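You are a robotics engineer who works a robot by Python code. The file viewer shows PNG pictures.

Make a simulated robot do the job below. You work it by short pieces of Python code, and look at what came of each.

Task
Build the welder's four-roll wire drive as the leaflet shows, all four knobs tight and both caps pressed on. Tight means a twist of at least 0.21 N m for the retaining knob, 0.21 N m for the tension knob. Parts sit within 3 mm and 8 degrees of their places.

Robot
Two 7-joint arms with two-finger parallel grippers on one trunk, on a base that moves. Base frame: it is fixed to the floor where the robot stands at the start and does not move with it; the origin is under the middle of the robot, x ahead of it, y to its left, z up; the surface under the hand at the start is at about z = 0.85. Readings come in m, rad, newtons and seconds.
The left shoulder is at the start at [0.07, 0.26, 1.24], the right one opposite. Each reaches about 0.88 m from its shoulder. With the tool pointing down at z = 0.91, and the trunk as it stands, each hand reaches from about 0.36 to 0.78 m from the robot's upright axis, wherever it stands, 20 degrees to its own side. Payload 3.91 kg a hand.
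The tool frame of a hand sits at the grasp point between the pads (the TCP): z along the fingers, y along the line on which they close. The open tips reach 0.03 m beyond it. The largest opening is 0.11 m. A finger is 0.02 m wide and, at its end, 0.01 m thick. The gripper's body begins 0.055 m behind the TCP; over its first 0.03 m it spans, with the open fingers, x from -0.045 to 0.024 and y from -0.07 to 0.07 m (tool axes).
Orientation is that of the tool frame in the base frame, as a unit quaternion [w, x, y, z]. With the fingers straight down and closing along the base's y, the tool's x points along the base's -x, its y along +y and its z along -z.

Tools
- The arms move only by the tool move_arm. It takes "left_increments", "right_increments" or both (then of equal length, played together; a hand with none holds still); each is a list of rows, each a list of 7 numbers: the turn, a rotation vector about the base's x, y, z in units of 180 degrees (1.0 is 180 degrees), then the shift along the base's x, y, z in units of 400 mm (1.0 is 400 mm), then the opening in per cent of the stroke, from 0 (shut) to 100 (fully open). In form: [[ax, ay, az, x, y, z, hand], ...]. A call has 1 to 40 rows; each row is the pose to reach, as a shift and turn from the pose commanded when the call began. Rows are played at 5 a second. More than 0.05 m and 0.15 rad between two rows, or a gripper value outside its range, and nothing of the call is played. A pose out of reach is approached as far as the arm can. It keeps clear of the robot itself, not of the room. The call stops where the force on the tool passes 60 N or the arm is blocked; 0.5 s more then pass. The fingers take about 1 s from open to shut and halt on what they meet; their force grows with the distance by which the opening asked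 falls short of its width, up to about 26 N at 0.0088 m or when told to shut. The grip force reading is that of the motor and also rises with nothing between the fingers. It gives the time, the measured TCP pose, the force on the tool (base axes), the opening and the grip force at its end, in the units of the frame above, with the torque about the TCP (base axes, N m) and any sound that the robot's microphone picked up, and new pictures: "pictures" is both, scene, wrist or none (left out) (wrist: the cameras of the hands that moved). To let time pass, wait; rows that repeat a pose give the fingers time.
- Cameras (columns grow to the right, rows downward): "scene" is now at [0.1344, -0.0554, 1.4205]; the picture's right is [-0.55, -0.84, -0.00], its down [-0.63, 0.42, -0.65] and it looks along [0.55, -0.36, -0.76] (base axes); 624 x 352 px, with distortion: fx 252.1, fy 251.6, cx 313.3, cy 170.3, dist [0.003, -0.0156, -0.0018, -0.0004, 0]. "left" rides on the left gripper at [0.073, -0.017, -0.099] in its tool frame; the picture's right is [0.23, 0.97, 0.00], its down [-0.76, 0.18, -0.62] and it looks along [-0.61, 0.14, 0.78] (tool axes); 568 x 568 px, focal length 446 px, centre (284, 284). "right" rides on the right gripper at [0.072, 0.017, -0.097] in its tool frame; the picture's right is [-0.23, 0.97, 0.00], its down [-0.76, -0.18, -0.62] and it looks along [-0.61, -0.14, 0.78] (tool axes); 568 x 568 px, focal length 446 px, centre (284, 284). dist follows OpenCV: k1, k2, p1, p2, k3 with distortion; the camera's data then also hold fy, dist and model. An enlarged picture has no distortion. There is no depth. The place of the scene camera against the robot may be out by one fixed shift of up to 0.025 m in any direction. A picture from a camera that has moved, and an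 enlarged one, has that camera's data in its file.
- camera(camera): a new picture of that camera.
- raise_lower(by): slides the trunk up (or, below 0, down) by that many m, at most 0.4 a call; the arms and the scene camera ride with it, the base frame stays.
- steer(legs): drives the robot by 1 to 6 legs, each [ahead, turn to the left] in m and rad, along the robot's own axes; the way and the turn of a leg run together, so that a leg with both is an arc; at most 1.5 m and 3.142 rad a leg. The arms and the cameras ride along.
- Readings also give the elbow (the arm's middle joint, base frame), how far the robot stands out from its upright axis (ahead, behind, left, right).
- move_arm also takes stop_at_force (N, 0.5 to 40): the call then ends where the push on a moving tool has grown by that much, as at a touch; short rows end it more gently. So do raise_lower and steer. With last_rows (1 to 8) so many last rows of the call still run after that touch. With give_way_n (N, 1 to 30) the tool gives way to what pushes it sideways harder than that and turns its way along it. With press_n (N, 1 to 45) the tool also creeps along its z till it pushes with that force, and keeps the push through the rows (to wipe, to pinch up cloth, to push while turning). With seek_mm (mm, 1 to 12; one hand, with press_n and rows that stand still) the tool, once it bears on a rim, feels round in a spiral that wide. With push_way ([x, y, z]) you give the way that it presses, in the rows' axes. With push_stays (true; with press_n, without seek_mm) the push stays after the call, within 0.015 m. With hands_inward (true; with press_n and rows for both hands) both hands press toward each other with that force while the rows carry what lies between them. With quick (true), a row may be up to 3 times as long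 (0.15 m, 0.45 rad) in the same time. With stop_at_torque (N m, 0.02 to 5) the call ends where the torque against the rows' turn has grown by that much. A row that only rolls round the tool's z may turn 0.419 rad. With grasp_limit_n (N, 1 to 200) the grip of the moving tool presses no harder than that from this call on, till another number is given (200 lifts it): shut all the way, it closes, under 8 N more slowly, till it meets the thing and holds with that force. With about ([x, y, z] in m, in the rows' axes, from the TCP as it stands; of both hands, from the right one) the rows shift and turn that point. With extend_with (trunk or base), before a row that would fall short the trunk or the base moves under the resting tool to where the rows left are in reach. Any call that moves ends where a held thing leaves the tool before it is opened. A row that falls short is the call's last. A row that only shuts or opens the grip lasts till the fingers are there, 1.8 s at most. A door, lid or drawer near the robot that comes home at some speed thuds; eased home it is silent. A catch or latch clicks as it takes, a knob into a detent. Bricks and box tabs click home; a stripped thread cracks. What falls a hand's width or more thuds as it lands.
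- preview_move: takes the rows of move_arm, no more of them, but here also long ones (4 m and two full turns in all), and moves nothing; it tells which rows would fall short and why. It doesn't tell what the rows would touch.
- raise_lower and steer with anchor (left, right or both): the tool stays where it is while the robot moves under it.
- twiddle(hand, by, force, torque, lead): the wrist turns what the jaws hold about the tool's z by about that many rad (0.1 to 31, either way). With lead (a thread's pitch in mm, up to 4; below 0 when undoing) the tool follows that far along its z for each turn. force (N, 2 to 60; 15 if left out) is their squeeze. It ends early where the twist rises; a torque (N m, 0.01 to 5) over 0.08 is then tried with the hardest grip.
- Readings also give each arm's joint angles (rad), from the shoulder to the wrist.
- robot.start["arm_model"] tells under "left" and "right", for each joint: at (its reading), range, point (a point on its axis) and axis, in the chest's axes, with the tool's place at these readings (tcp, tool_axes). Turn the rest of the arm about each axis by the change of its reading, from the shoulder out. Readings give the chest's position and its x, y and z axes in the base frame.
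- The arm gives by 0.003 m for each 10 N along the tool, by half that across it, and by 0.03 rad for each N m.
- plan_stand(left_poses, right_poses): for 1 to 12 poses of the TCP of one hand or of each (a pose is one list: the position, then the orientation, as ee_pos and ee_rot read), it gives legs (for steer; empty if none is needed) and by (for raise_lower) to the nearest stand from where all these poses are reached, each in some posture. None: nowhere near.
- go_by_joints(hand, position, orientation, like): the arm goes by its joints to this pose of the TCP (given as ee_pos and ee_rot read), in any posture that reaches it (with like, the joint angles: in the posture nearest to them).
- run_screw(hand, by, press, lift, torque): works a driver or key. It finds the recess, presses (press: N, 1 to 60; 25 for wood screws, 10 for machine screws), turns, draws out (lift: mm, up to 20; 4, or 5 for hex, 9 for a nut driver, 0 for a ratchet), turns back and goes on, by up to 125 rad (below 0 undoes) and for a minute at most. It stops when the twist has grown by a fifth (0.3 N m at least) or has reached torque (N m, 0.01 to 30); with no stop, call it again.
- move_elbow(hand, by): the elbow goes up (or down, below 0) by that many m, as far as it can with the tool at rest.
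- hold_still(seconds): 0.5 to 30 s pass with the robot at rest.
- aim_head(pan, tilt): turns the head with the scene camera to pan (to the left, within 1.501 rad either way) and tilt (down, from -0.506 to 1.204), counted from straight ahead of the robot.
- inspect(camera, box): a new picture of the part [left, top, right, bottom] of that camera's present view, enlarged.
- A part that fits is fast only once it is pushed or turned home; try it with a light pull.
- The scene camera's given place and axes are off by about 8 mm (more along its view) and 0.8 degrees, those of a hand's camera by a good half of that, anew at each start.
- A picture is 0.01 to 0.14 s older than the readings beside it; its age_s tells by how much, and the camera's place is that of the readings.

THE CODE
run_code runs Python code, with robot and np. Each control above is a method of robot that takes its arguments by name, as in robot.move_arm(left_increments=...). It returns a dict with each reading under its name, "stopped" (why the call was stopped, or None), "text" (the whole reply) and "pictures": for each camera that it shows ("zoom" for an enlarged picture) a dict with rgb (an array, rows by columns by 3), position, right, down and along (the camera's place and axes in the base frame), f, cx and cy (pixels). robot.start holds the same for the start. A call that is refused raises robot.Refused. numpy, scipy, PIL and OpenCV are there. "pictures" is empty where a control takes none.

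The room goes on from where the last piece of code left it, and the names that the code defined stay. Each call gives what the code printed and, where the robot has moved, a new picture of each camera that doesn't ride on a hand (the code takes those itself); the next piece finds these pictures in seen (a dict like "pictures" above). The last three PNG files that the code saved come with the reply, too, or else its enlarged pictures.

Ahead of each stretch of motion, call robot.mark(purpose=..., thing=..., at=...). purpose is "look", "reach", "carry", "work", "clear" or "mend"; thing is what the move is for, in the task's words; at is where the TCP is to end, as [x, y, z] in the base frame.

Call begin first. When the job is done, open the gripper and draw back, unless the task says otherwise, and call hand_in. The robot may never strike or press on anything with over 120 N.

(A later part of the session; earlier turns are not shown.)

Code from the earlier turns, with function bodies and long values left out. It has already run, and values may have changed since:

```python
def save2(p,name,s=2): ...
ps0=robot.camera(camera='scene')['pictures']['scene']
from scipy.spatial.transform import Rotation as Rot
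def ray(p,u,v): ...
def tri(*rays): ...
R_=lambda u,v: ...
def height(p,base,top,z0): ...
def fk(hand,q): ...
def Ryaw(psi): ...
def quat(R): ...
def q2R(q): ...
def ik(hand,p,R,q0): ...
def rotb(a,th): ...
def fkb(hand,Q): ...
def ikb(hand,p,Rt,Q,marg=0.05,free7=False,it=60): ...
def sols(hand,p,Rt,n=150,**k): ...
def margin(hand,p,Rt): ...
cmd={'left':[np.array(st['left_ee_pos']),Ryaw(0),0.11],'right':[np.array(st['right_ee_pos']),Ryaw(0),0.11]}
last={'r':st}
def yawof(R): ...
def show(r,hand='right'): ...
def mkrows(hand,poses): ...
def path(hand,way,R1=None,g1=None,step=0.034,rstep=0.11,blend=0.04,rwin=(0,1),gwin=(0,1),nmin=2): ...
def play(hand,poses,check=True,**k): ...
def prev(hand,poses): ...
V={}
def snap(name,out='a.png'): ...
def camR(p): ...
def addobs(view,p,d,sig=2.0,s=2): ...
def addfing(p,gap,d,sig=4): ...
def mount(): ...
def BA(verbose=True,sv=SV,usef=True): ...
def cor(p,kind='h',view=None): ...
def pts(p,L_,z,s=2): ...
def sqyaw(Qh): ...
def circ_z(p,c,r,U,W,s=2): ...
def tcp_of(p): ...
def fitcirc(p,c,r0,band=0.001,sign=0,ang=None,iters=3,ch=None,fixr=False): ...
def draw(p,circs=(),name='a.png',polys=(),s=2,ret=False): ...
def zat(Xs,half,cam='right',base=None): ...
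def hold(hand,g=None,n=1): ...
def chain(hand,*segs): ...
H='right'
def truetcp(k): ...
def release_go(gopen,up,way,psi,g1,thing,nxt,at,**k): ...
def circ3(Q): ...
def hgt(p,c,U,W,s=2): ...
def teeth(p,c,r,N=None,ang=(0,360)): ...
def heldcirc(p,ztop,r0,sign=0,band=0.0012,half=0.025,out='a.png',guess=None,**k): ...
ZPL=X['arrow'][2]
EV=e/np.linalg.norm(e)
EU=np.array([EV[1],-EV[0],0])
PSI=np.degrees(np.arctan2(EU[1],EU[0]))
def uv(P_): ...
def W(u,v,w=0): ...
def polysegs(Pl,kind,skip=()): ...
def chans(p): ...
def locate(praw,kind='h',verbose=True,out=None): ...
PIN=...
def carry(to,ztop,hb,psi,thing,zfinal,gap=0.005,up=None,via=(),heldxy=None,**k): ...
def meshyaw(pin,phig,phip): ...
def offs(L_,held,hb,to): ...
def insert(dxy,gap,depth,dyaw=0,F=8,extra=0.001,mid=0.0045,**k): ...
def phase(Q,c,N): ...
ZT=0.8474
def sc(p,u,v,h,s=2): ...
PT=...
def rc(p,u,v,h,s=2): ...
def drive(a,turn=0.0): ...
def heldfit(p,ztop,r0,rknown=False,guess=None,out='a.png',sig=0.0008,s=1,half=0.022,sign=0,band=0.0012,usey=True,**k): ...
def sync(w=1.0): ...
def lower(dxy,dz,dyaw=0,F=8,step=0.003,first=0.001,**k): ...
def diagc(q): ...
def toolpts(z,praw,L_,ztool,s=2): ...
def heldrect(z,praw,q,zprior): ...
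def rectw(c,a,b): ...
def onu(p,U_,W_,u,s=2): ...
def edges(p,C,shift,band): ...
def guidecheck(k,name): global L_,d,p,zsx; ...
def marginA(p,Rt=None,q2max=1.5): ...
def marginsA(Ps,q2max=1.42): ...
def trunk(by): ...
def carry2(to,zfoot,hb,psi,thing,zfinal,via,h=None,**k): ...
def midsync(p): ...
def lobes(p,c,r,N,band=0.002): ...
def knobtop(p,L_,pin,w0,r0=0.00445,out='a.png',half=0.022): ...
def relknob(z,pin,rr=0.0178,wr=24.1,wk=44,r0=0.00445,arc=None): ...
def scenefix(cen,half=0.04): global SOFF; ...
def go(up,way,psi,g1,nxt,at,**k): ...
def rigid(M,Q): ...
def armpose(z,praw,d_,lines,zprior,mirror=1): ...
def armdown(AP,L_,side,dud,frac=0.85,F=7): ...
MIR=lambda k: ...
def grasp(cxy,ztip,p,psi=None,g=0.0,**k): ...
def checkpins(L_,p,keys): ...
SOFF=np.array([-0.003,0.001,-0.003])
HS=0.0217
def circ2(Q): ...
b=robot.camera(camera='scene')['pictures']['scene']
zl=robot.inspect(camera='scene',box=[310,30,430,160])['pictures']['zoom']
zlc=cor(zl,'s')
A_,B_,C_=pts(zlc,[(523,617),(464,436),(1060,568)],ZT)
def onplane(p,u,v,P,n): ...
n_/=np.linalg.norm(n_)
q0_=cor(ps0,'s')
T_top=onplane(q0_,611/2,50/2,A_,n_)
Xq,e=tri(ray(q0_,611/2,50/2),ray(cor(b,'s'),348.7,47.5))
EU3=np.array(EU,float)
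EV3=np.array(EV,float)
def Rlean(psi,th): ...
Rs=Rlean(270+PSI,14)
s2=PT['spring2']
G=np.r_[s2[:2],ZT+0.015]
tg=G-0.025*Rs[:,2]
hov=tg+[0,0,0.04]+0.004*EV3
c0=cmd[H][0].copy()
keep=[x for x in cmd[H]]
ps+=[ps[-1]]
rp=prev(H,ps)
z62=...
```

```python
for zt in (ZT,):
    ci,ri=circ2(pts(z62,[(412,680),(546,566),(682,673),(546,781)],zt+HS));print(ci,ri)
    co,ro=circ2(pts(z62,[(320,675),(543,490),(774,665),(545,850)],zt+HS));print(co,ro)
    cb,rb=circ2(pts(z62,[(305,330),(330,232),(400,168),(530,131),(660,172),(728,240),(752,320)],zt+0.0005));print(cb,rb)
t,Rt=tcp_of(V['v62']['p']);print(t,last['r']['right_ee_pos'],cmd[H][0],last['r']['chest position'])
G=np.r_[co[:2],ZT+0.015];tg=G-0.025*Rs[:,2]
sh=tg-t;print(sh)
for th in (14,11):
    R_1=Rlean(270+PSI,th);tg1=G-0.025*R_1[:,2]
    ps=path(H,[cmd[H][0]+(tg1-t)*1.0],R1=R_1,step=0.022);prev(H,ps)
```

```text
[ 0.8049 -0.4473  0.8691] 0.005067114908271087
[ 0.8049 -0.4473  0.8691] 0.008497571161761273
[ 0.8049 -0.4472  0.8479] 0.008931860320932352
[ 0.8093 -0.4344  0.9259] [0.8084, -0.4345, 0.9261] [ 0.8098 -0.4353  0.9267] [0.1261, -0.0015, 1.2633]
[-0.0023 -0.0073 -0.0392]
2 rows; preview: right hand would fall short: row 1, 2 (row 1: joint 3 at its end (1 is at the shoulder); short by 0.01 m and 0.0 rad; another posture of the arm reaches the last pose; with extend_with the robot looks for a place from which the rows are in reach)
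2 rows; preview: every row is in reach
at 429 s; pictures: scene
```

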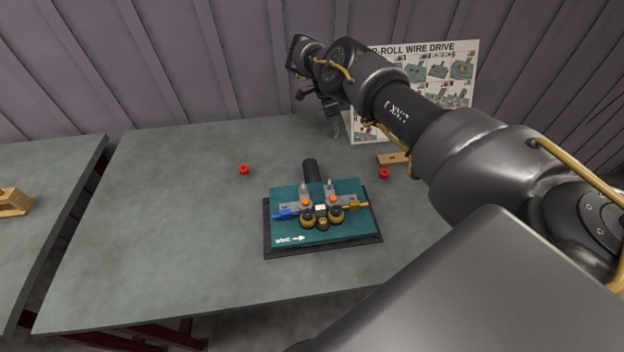

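```python
pc=cor(V['v62']['p'],'h');E_=pts(pc,[(456,473),(1135,355)],ZT+0.001);print([uv(e_) for e_ in E_],uv(co))
for psi_,th in ((249.45,11),(256,12),(260,13),(262,12)):
    R_1=Rlean(psi_,th);tg1=G-0.025*R_1[:,2]
    body=np.array([tg1+R_1@[-0.045,y,z_] for y in np.linspace(-0.07,0.07,29) for z_ in(-0.055,-0.07,-0.085)]);U=np.array([uv(x) for x in body]);h_=U[:,2]+55.6
    du=np.maximum((282+0.577*h_-U[:,0])*0.866,0);dv=np.maximum(U[:,1]-uv(E_[0])[1],0)
    ps=path(H,[cmd[H][0]+(tg1-t)*1.0-[0,0,0.003]],R1=R_1,step=0.016);print(psi_,th,'clear',np.hypot(du,dv).min().round(1));prev(H,ps)
```

```text
[array([ 300.71, -156.87,  -54.62]), array([ 464.93, -161.44,  -54.62])] [ 335.4  -115.01  -33.92]
249.45 11 clear 13.0
5 rows; preview: every row is in reach
256 12 clear 14.8
5 rows; preview: every row is in reach
260 13 clear 16.4
5 rows; preview: every row is in reach
262 12 clear 14.6
5 rows; preview: every row is in reach
at 429 s; pictures: scene
```

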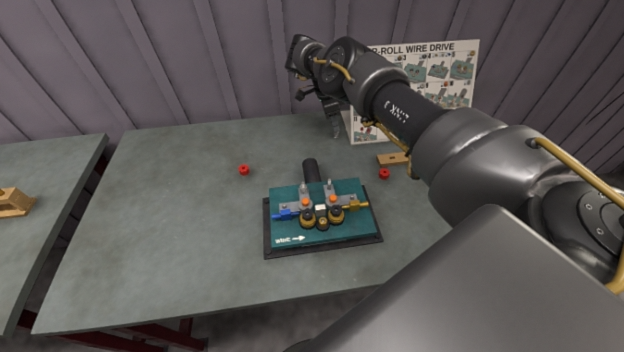

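```python
TH=12;Rs=Rlean(256,TH);tg1=G-0.025*Rs[:,2]
t2=np.r_[t[:2],(t[2]+last['r']['right_ee_pos'][2])/2]
sync(0.5)
ps=chain(H,lambda:path(H,[cmd[H][0]+(tg1-t2)],R1=Rs,step=0.018,rwin=(0,0.7)),lambda:hold(H,0.0))
assert 'every row' in prev(H,ps)['text']
r=play(H,ps)
p=snap('v63',None);t,Rt=tcp_of(p)
gs=Rt.T@(np.r_[co[:2],ZT+HS]-t);print('guess',gs)
held,zg=heldfit(p,ZT+HS,0.005,rknown=True,guess=gs*[1,0,1],sign=-1,half=0.018,band=0.0018,s=2)
print(np.round(Rt.T@[0,0,-1],4),np.round(q2R(r['right_ee_rot']).T@[0,0,-1],4))
```

```text
5 rows; preview: every row is in reach
t 431.2 stop None | pos [0.8064, -0.4439, 0.8872] d(mm) [ 0.4 -1.1 -0. ] yaw 255.9 dR(deg) [ 0.18 -0.35 -0.02] 
   F [0.6, -0.6, 0.4] T [-0.01, 0.01, -0.03] gap 0.0169 gf 25.9 q [1.482, 0.342, -2.48, 0.456, -1.101, 0.59, -2.512]
   > right joints allow a turn about the tool's z of: [5.585, -0.524]
cam in tool [ 0.0724  0.0179 -0.0968] [-0.6084 -0.1411  0.7809] [-0.2274  0.9738 -0.0014]
guess [-0.0004 -0.0026  0.0177]
held (mm) [-1.55 -0.23 20.79] z by prior/y/r [np.float64(17.7), np.float64(19.5), np.float64(29.2)] r 4.69 q 0.58
[ 0.2054 -0.0064  0.9787] [ 0.2035 -0.0052  0.9791]
at 431 s; pictures: scene, a.png
```

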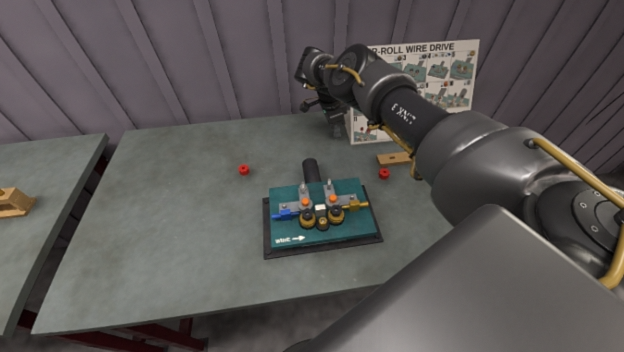

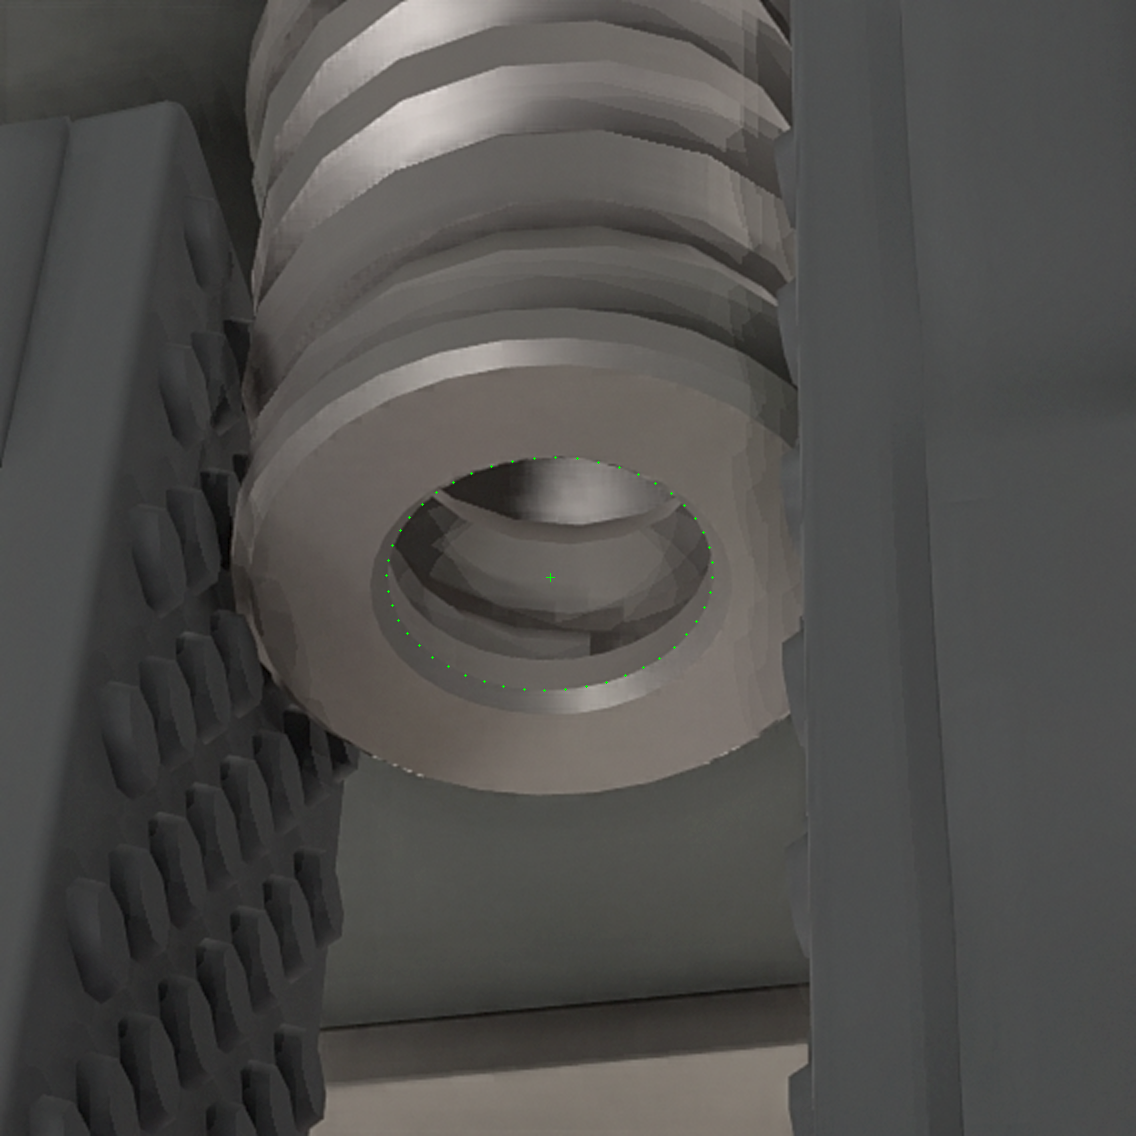

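```python
ci,ri=circ2(pts(zg,[(371,590),(552,457),(732,580),(552,714)],ZT+HS));co2,ro=circ2(pts(zg,[(254,585),(550,365),(552,795),(320,720),(720,408)],ZT+HS));print(ci,ri,co2,ro)
o=Rt.T@(zg['position']-t);hh=Rt.T@(ci-t);dv=hh-o
print('raw',hh*1e3,'by y',(o+dv*(-o[1]/dv[1]))*1e3,'by r',(o+dv*0.00501/ri)*1e3,(o+dv*0.00845/ro)*1e3)
held=o+dv*np.mean([1,0.00501/ri,0.00845/ro,-o[1]/dv[1]]);dn=Rt.T@[0,0,-1];dn[1]=0;dn/=np.linalg.norm(dn);foot=held+HS*dn;print(held*1e3,foot*1e3)
midsync(p)
lean=np.degrees(np.arcsin(dn[0]));Rp=Rlean(270+PSI,lean);print(lean,Rp@dn)
tg_=PIN['tR']+[0,0,0.008]-Rp@foot
c0=cmd[H][0].copy()
ps=path(H,[c0+[0,0,0.05]+0.012*EV3,np.r_[(c0-0.10*EU3+0.04*EV3)[:2],1.01],np.r_[tg_[:2],1.025],tg_],R1=Rp,step=0.036,blend=0.04,rwin=(0.2,0.85));ps+=[ps[-1]]
rp=prev(H,ps)
if 'every row' in rp['text']:
    robot.mark(purpose='carry',thing='second spring',at=list(map(float,tg_-[0,0,0.046])))
    r=play(H,ps)
    p=snap('v64',None);L_=locate(p,out='b.png')
    F_=L_['t']+L_['R']@foot;d=PIN['tR']-F_;print('d',d*1e3,'true-cmd',(L_['t']-cmd[H][0])*1e3)
    o=checkpins(L_,p,['pR','tR'])
    P0=PIN['tR'];zz=L_['fix'](zat(P0-[0,0,0.012],0.034,base=p))
    draw(zz,[(P0,0.003),(np.r_[P0[:2],ZPL+0.010],0.004),(np.r_[P0[:2],ZPL+0.031],0.004),(F_,0.009,(255,0,0)),(L_['t']+L_['R']@held,0.005,(255,0,0))],'a.png',s=2)
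```

```text
[ 0.8078 -0.4476  0.8691] 0.0050698639556831905 [ 0.8077 -0.4477  0.8691] 0.00837376871081238
raw [ 0.0076  0.2841 17.6865] by y [-0.9686  0.     19.2212] by r [ 0.9289  0.5523 16.2381] [-0.7027  0.0774 18.8031]
[-0.1837  0.2284 17.9872] [ 4.2743  0.2284 39.2244]
11.855121630735965 [-0. -0. -1.]
15 rows; preview: every row is in reach
t 434.4 stop None | pos [0.5812, -0.2735, 0.9989] d(mm) [-1.8 -0.1  0.7] yaw 249.6 dR(deg) [ 0.09 -0.33  0.19] 
   F [0.3, 0.5, -0.2] T [0.01, -0.02, -0.01] gap 0.0169 gf 26.1 q [1.948, 0.592, -2.189, 2.114, -1.272, 0.124, -1.29]
   > right joints allow a turn about the tool's z of: [4.189, -1.745]
cam in tool [ 0.0723  0.0174 -0.0984] [-0.6077 -0.1408  0.7815] [-0.2269  0.974  -0.001 ]
locate rot [ 0.07 -0.08 -0.01] shift [-1.61  0.66 -1.38] sd [0.18 0.3  0.19] n 88 med|r| 0.08 ['plate0', 'plate1', 'plate2']
d [ 1.4929 -0.864  -7.8311] true-cmd [-1.8118  0.8112 -0.1559]
pR off uv [ 0.68 -0.41] r 3.88 q 0.47
tR off uv [-0.47 -0.03] r 3.09 q 0.48
at 434 s; pictures: scene, b.png, a.png
```

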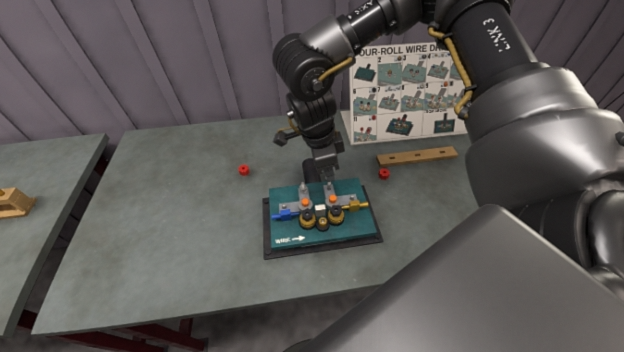

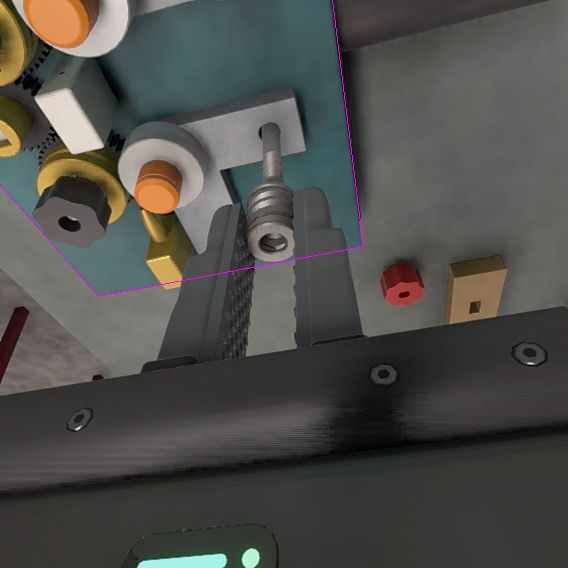

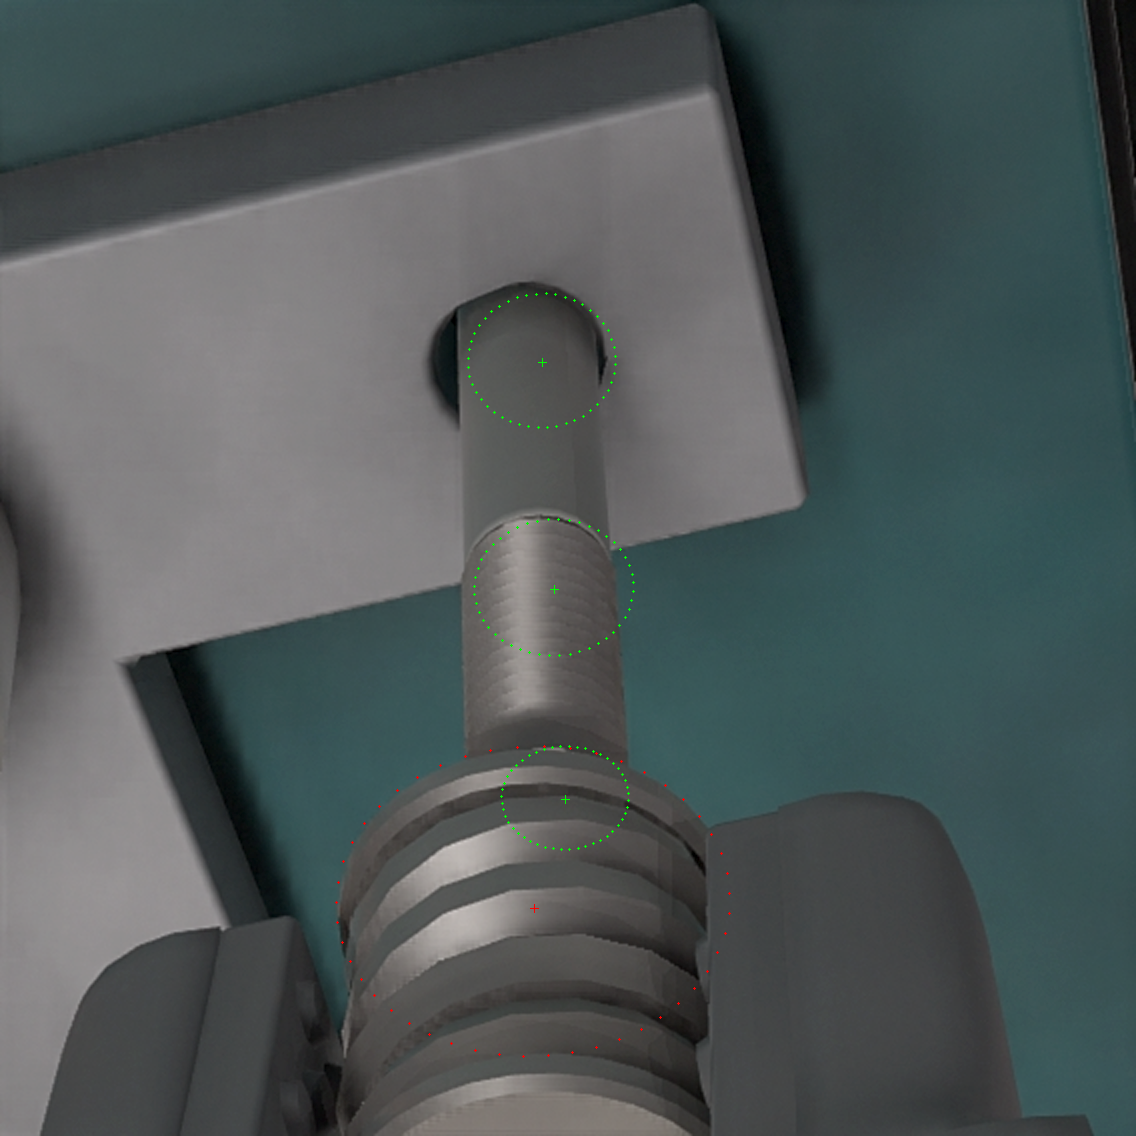

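```python
d2=d-0.0009*EU3
r=insert(d2*0.3,-d[2],0.0379,mid=0.005,F=7,extra=0.0012)
p=snap('v65',None);L_=locate(p);F_=L_['t']+L_['R']@foot;d=np.r_[P0[:2],ZPL+0.010]-F_;print('d',d*1e3)
zz=L_['fix'](zat(P0-[0,0,0.02],0.034,base=p))
draw(zz,[(P0,0.003),(np.r_[P0[:2],ZPL+0.010],0.009),(L_['t']+L_['R']@held,0.005,(255,0,0))],'a.png',s=2)
```

```text
t 436.1 stop stopped in row 6 (right hand): the force on the tool changed by as much as was asked; the commanded pose now lies on the row's line, as far along as the tool got | pos [0.5818, -0.2721, 0.9892] d(mm) [-1.4  1.4 37.9] yaw 249.6 dR(deg) [ 0.09 -0.33  0.19] 
   F [0.8, -0.7, -0.1] T [0.02, -0.04, 0.01] gap 0.0169 gf 26.2 q [1.925, 0.588, -2.19, 2.103, -1.267, 0.105, -1.293]
   > right joints allow a turn about the tool's z of: [4.189, -1.745]
   > stopped in row 6 (right hand): the force on the tool changed by as much as was asked; the commanded pose now lies on the row's line, as far along as the tool got
cam in tool [ 0.0712  0.0179 -0.0991] [-0.6072 -0.1413  0.7818] [-0.2256  0.9743  0.0008]
locate rot [ 0.03 -0.12 -0.03] shift [-1.96  0.77 -1.5 ] sd [0.17 0.3  0.21] n 87 med|r| 0.08 ['plate0', 'plate1', 'plate2']
d [  1.1966  -1.4735 -36.7406]
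at 436 s; pictures: scene, a.png
```

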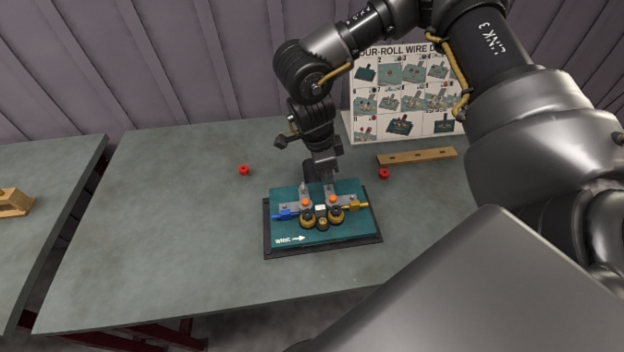

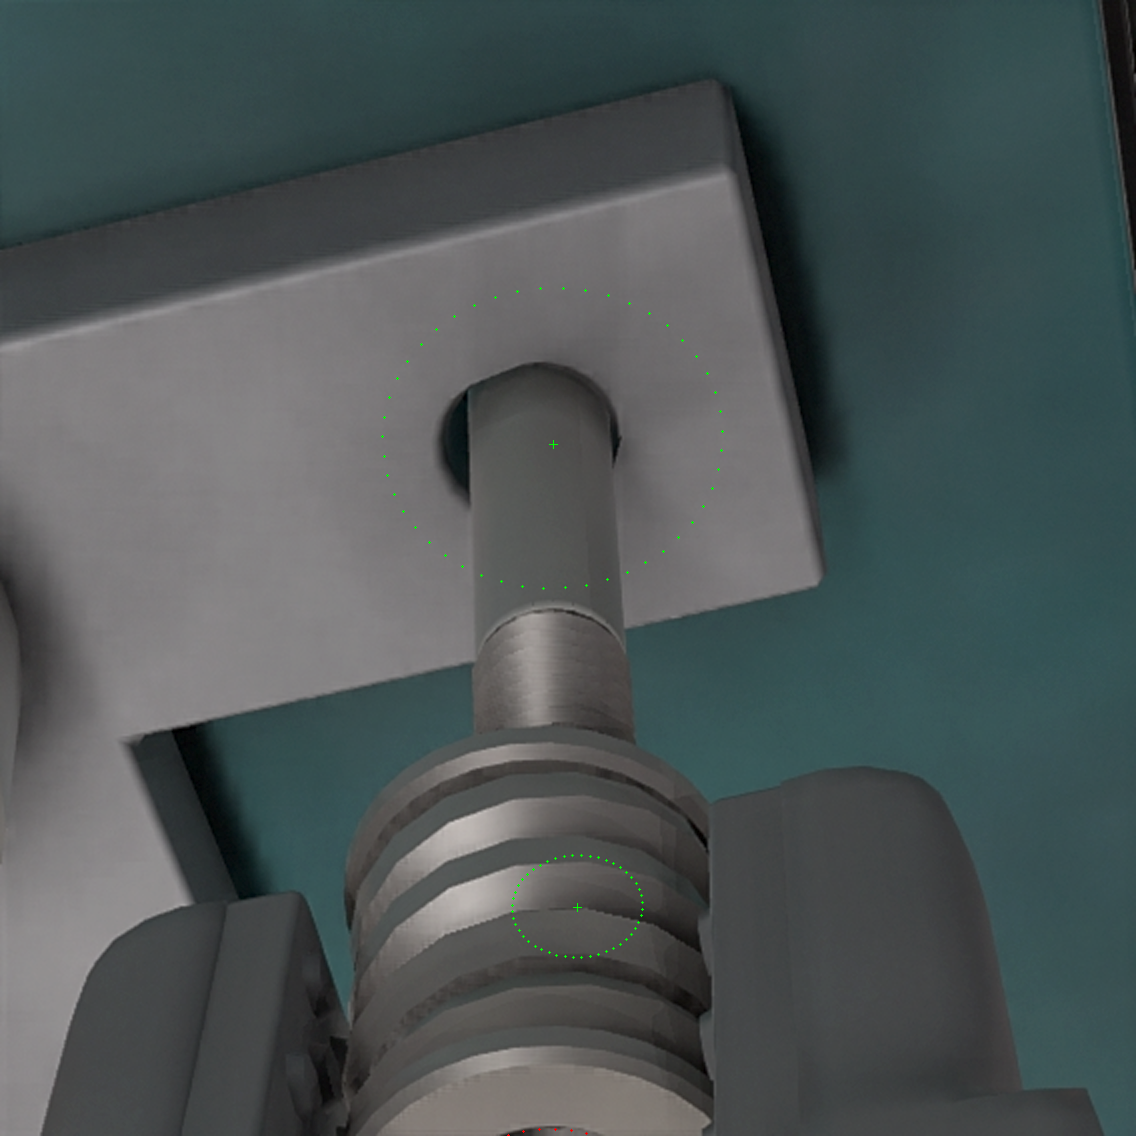

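```python
d2=(d-0.0009*EU3)*0.8
c0,Rc,g=cmd[H];c0=c0.copy()
zs=[-0.0004,0.0008,0.002,0.0035,0.006,0.010,0.015,0.020,0.025,0.030,0.034,0.036,0.0378]
r=play(H,[(c0+np.r_[d2[:2],-z_],Rc,g) for z_ in zs],stop_at_force=7)
p=snap('v66',None);L_=locate(p);F_=L_['t']+L_['R']@foot;d=np.r_[P0[:2],ZPL+0.010]-F_;print('d',d*1e3)
zz=L_['fix'](zat(P0-[0,0,0.02],0.034,base=p))
draw(zz,[(P0,0.003),(np.r_[P0[:2],ZPL+0.010],0.009),(L_['t']+L_['R']@held,0.005,(255,0,0))],'a.png',s=2)
```

```text
t 439.1 stop None | pos [0.5813, -0.2752, 0.9511] d(mm) [-0.8 -2.2 -0.3] yaw 249.6 dR(deg) [ 0.09 -0.33  0.19] 
   F [-0.6, -1.4, 2.8] T [-0.01, 0.01, 0.02] gap 0.0169 gf 26.4 q [1.834, 0.583, -2.21, 2.061, -1.236, 0.023, -1.312]
   > right joints allow a turn about the tool's z of: [4.189, -1.745]
cam in tool [ 0.0728  0.0182 -0.0981] [-0.6064 -0.1418  0.7824] [-0.2272  0.9739  0.0004]
locate rot [-0.02 -0.06  0.01] shift [-1.88  0.8   0.29] sd [0.15 0.28 0.24] n 78 med|r| 0.18 ['plate0', 'plate1', 'plate2']
d [0.9197 0.5505 0.7012]
at 439 s; pictures: scene, a.png
```

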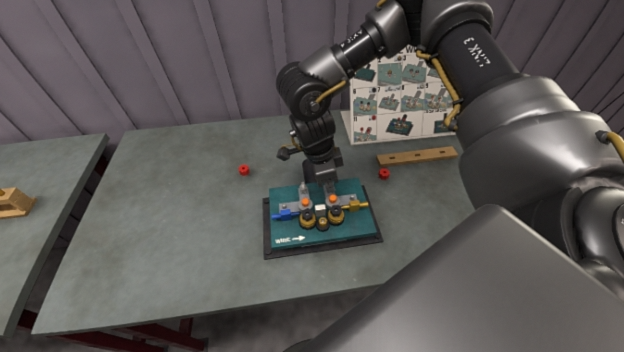

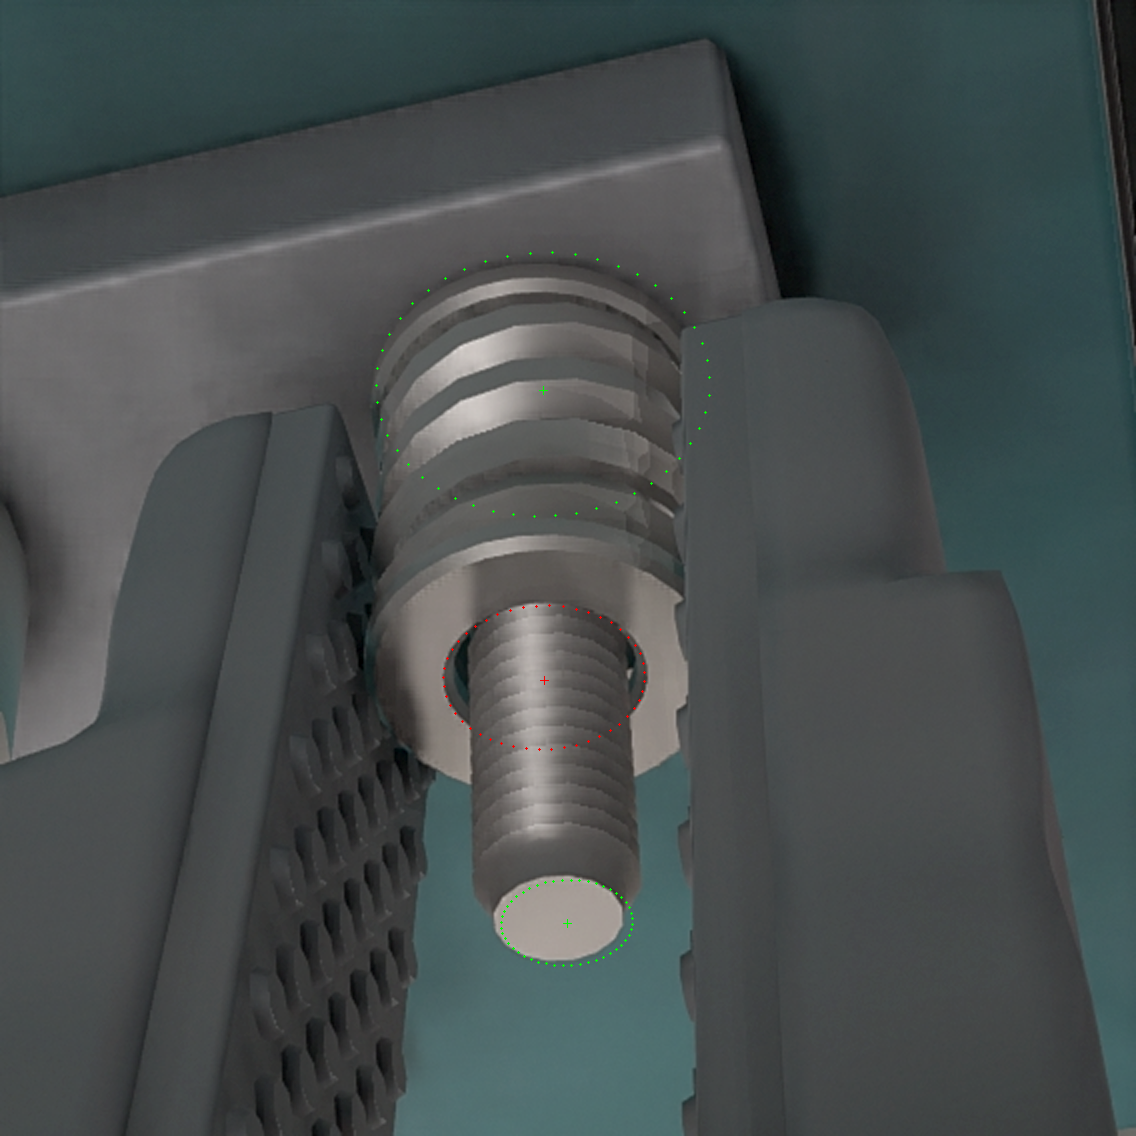

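```python
zr1=scenefix(PT['red1'],0.075);draw(zr1,[(PT['red1'],0.0145)],'a.png',s=2)
zr2=scenefix(PT['red2'],0.035);draw(zr2,[(PT['red2'],0.0145)],'b.png',s=2)
print(uv(PT['red1']),uv(PT['red2']))
```

```text
scene edges 315 offset [-2.2  2.7 -3. ]
scene edges 315 offset [-2.1  2.7 -3. ]
[ 128.75 -216.3   -28.58] [214.68 203.19 -32.62]
at 439 s; pictures: a.png, b.png
```

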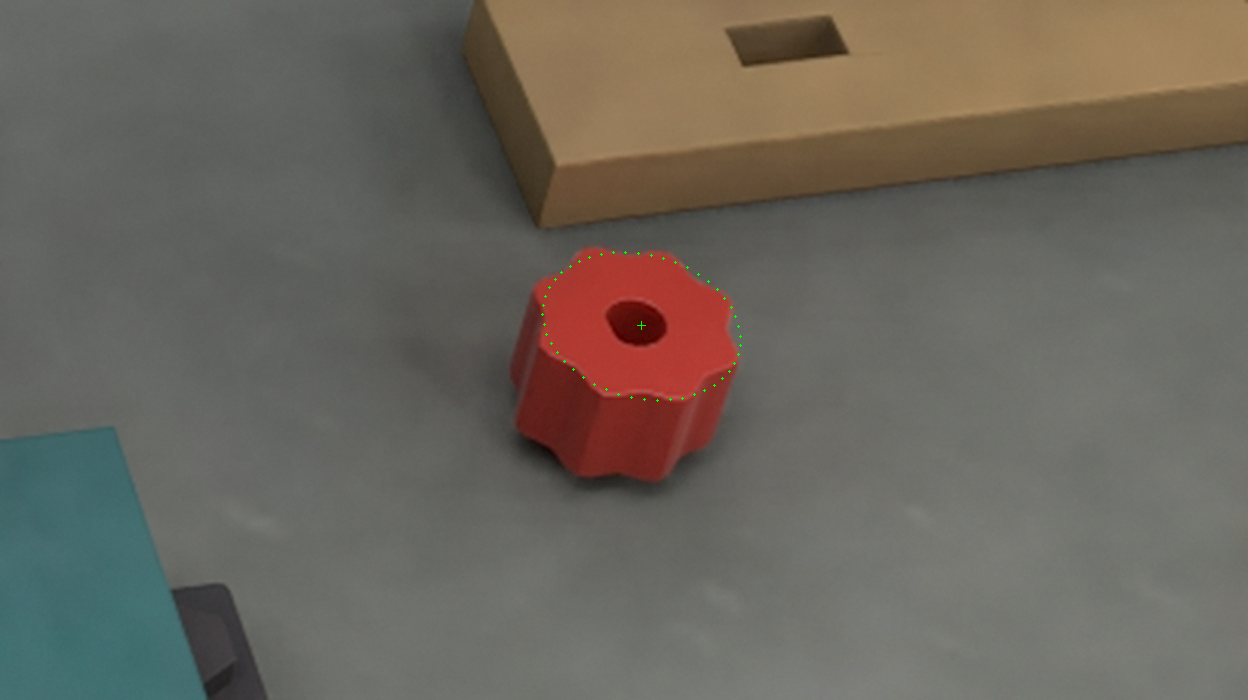

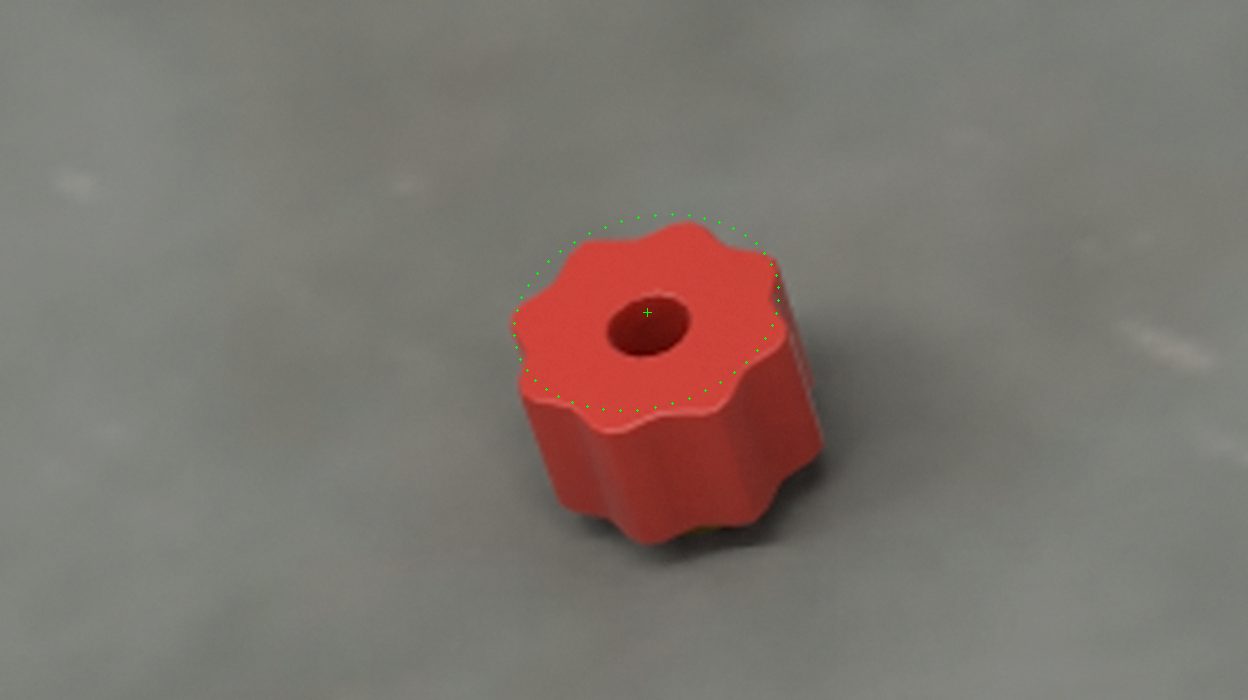

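```python
L64=locate(V['v64']['p'],verbose=False)
Xq,e=tri(ray(zr1,318,161),ray(L64['cam'],404,294.5));print(Xq,(Xq[2]-ZT)*1e3,e)
for zz,hole,tips,key in((zr1,(636,322),[(592,247),(665,252),(730,298),(738,362),(686,401),(606,396),(541,345),(534,289)],'red1'),(zr2,(648,326),[(688,222),(776,262),(785,335),(718,411),(610,432),(522,392),(512,318),(585,240)],'red2')):
    Q=pts(zz,tips,Xq[2]);cc=pts(zz,[hole],Xq[2])[0];print(key,cc,Q.mean(0),np.linalg.norm(Q-cc,axis=1).round(4),phase(Q,cc,8))
    PT[key]=cc
print(hgt(zr2,pts(zr2,[(610,432)],Xq[2])[0],648,544)[0]-ZT, uv(pts(zr1,[(540,227)],ZT)[0]),uv(PT['red1']))
```

```text
[ 0.5754 -0.4676  0.8759] 28.482572802129624 [0.0006783956115275691, 0.0006783956115274828]
red1 [ 0.576  -0.4683  0.8759] [ 0.5758 -0.4682  0.8759] [0.0154 0.0155 0.0156 0.0157 0.0159 0.0159 0.0156 0.0155] -11.732195861896784
red2 [ 0.7963 -0.1059  0.8759] [ 0.7962 -0.1061  0.8759] [0.0155 0.0156 0.0154 0.0158 0.0153 0.0153 0.0153 0.0158] 9.704172149097788
0.009328687754701637 [ 172.09 -220.17  -55.62] [ 128.38 -215.02  -27.13]
at 439 s; pictures: none, as the robot has not moved
```

```python
k1=PT['red1'].copy();hov=np.r_[k1[:2],0.935]
c0=cmd[H][0].copy();g_=cmd[H][2];cmd[H][2]=0.026
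ps=path(H,[np.r_[c0[:2],1.02],np.r_[hov[:2]+[0,0.015],1.0],hov],R1=Ryaw(190.8),g1=0.048,step=0.036,blend=0.04,rwin=(0.2,0.85),gwin=(0.25,0.6));ps+=[ps[-1]]
cmd[H][2]=g_
rp=prev(H,ps)
if 'every row' in rp['text']:
    robot.mark(purpose='clear',thing='second spring',at=[float(c0[0]),float(c0[1]),1.02])
    r=play(H,hold(H,0.026))
    robot.mark(purpose='reach',thing='first tension knob',at=[float(k1[0]),float(k1[1]),0.891])
    r=play(H,ps)
    p=snap('v67',None);z67=zat(k1-[0,0,0.008],0.034,base=p);draw(z67,[(k1,0.0045)],'a.png',s=2)
```

```text
19 rows; preview: every row is in reach
t 439.9 stop None | pos [0.5815, -0.275, 0.951] d(mm) [-0.6 -2.  -0.4] yaw 249.6 dR(deg) [ 0.09 -0.33  0.19] 
   F [-0.4, -0.1, 0.2] T [0.04, 0.02, 0.0] gap 0.0256 gf 0.1 q [1.834, 0.581, -2.21, 2.061, -1.236, 0.023, -1.312]
   > right joints allow a turn about the tool's z of: [4.189, -1.745]
t 444.0 stop None | pos [0.5772, -0.4696, 0.9331] d(mm) [ 1.2 -1.3 -1.9] yaw 190.8 dR(deg) [-0.22 -0.14 -0.02] 
   F [0.1, 0.1, 0.2] T [-0.04, 0.03, 0.04] gap 0.0479 gf 0.0 q [1.824, 1.215, -2.173, 1.887, -1.199, -0.033, -1.047]
   > right joints allow a turn about the tool's z of: [4.014, -1.92]
cam in tool [ 0.0705  0.0169 -0.0976] [-0.6058 -0.1396  0.7832] [-0.2278  0.9737 -0.0027]
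at 444 s; pictures: scene, a.png
```

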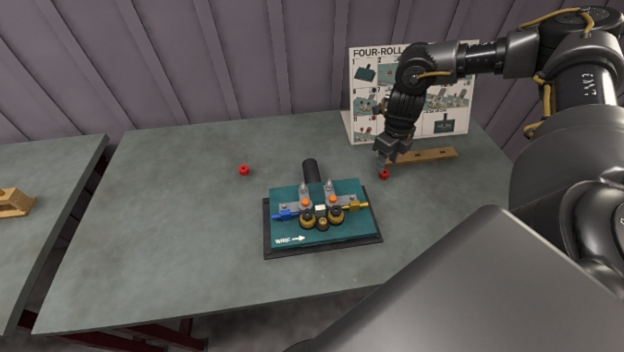

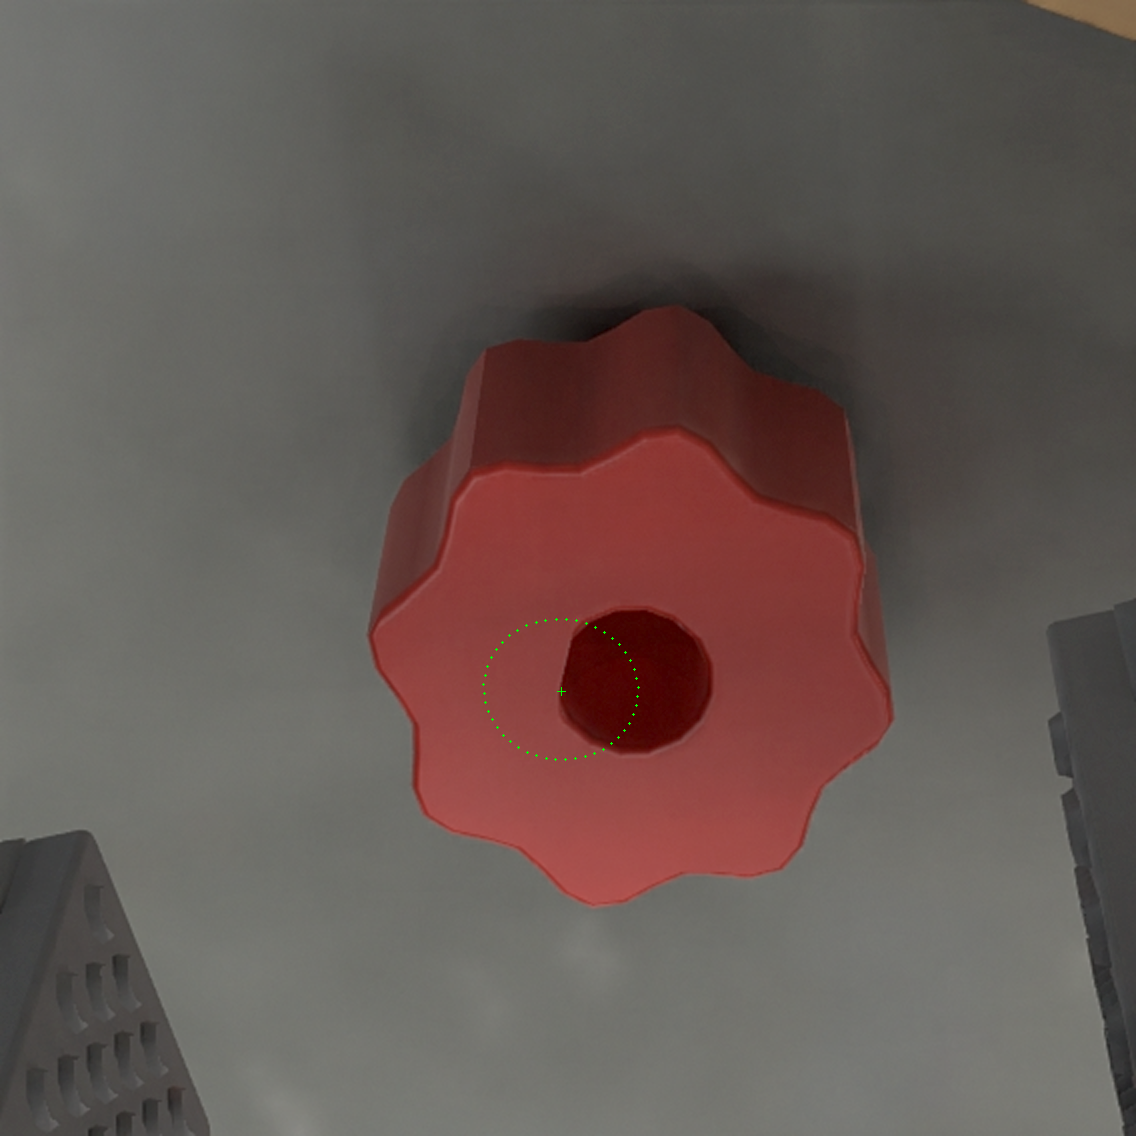

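```python
tips=[(675,428),(857,535),(892,718),(783,869),(597,906),(425,813),(369,634),(473,476)]
for hk in (0.026,0.027,0.0285):
    Q=pts(z67,tips,ZT+hk);cc=Q.mean(0);c1,r1,q1=fitcirc(z67,cc,0.0044,band=0.0008,sign=-1,ch=(1,0,0))
    print(hk,cc,np.linalg.norm(Q-cc,axis=1).mean().round(5),phase(Q,cc,8),c1,r1,q1,'body bottom h',(hgt(z67,Q[0],675,305)[0]-ZT).round(4))
t,Rt=tcp_of(V['v67']['p']);print(t,last['r']['right_ee_pos'])
```

```text
0.026 [ 0.5753 -0.4725  0.8734] 0.0156 -11.958132307423973 [ 0.575  -0.4725  0.8734] 0.004593956123109872 0.8888888888888888 body bottom h 0.0068
0.027 [ 0.5758 -0.4725  0.8744] 0.01551 -11.95813230742405 [ 0.5755 -0.4725  0.8744] 0.004566462393813242 0.8888888888888888 body bottom h 0.0079
0.0285 [ 0.5766 -0.4726  0.8759] 0.01537 -11.958132307424044 [ 0.5763 -0.4726  0.8759] 0.004524316178812396 0.8888888888888888 body bottom h 0.0095
[ 0.5764 -0.4707  0.9329] [0.5772, -0.4696, 0.9331]
at 444 s; pictures: none, as the robot has not moved
```

```python
HK=0.027;RK=0.00456
sync(0.5)
r=grasp([0.5757,-0.4725],ZT+0.011,V['v67']['p'],psi=190.6)
p=snap('v68',None)
held,zg=heldfit(p,ZT+HK,RK,rknown=True,sign=-1,ch=(1,0,0),half=0.022,band=0.002,s=2)
midsync(p); hb=held[2]+HK; print(hb)
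```

```text
3 rows; preview: every row is in reach
t 445.6 stop None | pos [0.5748, -0.4707, 0.8935] d(mm) [-1.1  0.1  1.2] yaw 190.8 dR(deg) [-0.1  -0.12  0.18] 
   F [-0.1, -0.7, -0.1] T [-0.01, 0.02, -0.01] gap 0.0306 gf 26.1 q [1.705, 1.203, -2.152, 1.84, -1.117, -0.075, -1.08]
   > right joints allow a turn about the tool's z of: [4.014, -1.92]
cam in tool [ 0.0732  0.0161 -0.0978] [-0.6082 -0.1396  0.7814] [-0.2262  0.9741 -0.0022]
held (mm) [-0.51  0.48 20.44] z by prior/y/r [np.float64(19.2), np.float64(23.1), np.float64(16.8)] r 4.7 q 0.83
0.047442032140476195
at 446 s; pictures: scene, a.png
```

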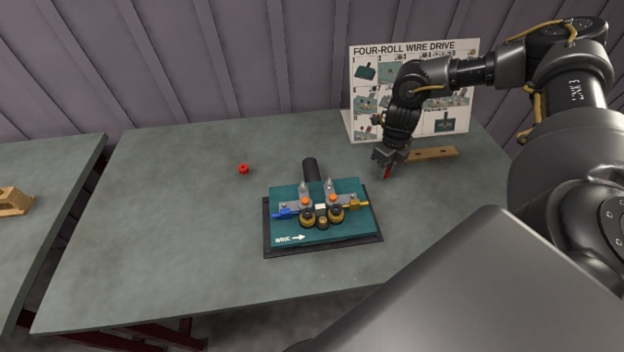

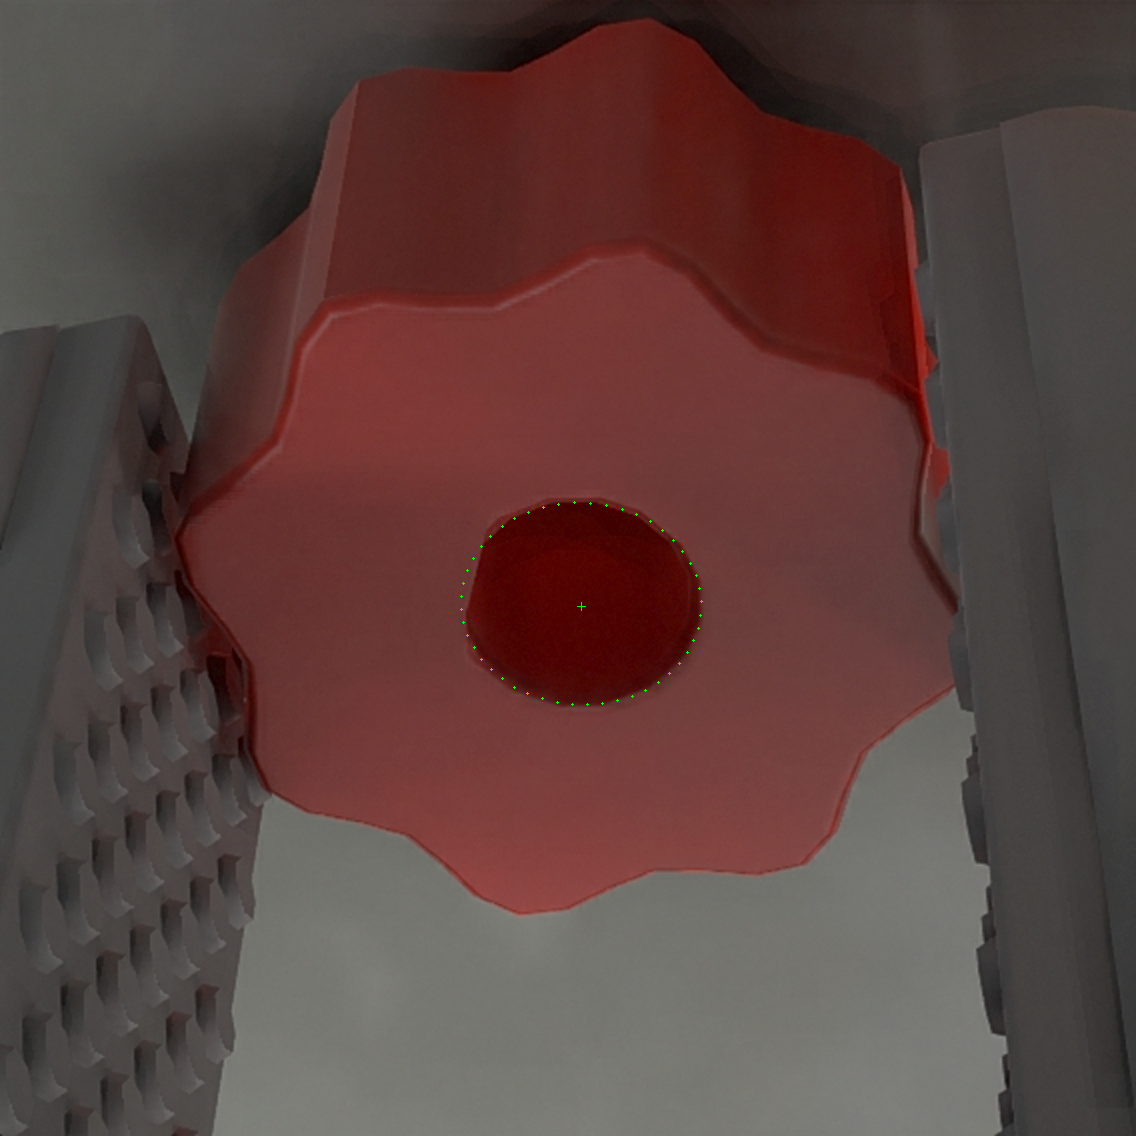

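```python
t,Rt=tcp_of(p)
Q=pts(zg,[(643,240),(324,298),(176,540),(270,792),(520,914),(806,865),(910,397)],ZT+HK);cq,rq=circ2(Q);print(cq,rq)
o=Rt.T@(zg['position']-t);dv=Rt.T@(cq-t)-o
print('raw',(o+dv)*1e3,'by tips',(o+dv*0.01551/rq)*1e3,'by y',(o+dv*(-o[1]/dv[1]))*1e3)
Qb=pts(zg,[(650,18),(358,80),(900,167)],ZT+0.008);print(Qb-Q[[0,1,6]])
```

```text
[ 0.5768 -0.4711  0.8744] 0.01564304280164604
raw [ 0.504   0.5527 19.3824] by tips [ 1.1635  0.7441 18.3245] by y [-1.4002  0.     22.437 ]
[[-0.0001 -0.0001 -0.019 ]
 [-0.0004  0.     -0.019 ]
 [-0.0001 -0.0005 -0.019 ]]
at 446 s; pictures: none, as the robot has not moved
```

```python
held=np.array([0.0003,0.0004,0.0197]);hb=held[2]+HK
r=carry2(PIN['tR'],PIN['tR'][2]+0.008,hb,180+PSI,'first tension knob',PIN['tR'][2]-0.003,[0.95,[0.578,-0.41,1.01],1.03])
p=snap('v69',None);L_=locate(p,out='b.png');P0=PIN['tR']
d=offs(L_,held,hb,P0);o=checkpins(L_,p,['tL','pR'])
F_=L_['t']+L_['R']@np.r_[held[:2],hb]
zz=L_['fix'](zat(P0-[0,0,0.012],0.034,base=p))
draw(zz,[(P0,0.003),(np.r_[P0[:2],ZPL+0.010],0.009),(np.r_[P0[:2],ZPL+0.0317],0.009),(np.r_[P0[:2],ZPL+0.0317],0.004),(L_['t']+L_['R']@held,RK,(255,255,0))],'a.png',s=2)
```

```text
12 rows; preview: every row is in reach
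t 448.3 stop None | pos [0.5822, -0.2759, 1.0047] d(mm) [ 0.5  0.7 -0.9] yaw 159.5 dR(deg) [-0.    0.    0.04] 
   F [-0.4, -0.3, -0.8] T [0.0, -0.02, 0.01] gap 0.0306 gf 26.1 q [1.941, 0.791, -2.08, 2.173, -1.229, 0.079, 0.192]
   > right joints allow a turn about the tool's z of: [2.793, -3.142]
cam in tool [ 0.0736  0.0167 -0.0977] [-0.6062 -0.1426  0.7824] [-0.2282  0.9736  0.0006]
locate rot [ 0.02 -0.06 -0.04] shift [-0.95  1.14  0.86] sd [0.15 0.23 0.16] n 175 med|r| 0.09 ['plate0', 'plate1', 'plate2', 'plate3']
target - part foot (mm) [-1.48 -0.93 -7.91]  true-cmd [ 1.4  0.9 -0.1]
tL off uv [-0.4  0. ] r 2.95 q 1.0
pR off uv [-0.14 -0.27] r 3.88 q 0.5
at 448 s; pictures: scene, b.png, a.png
```

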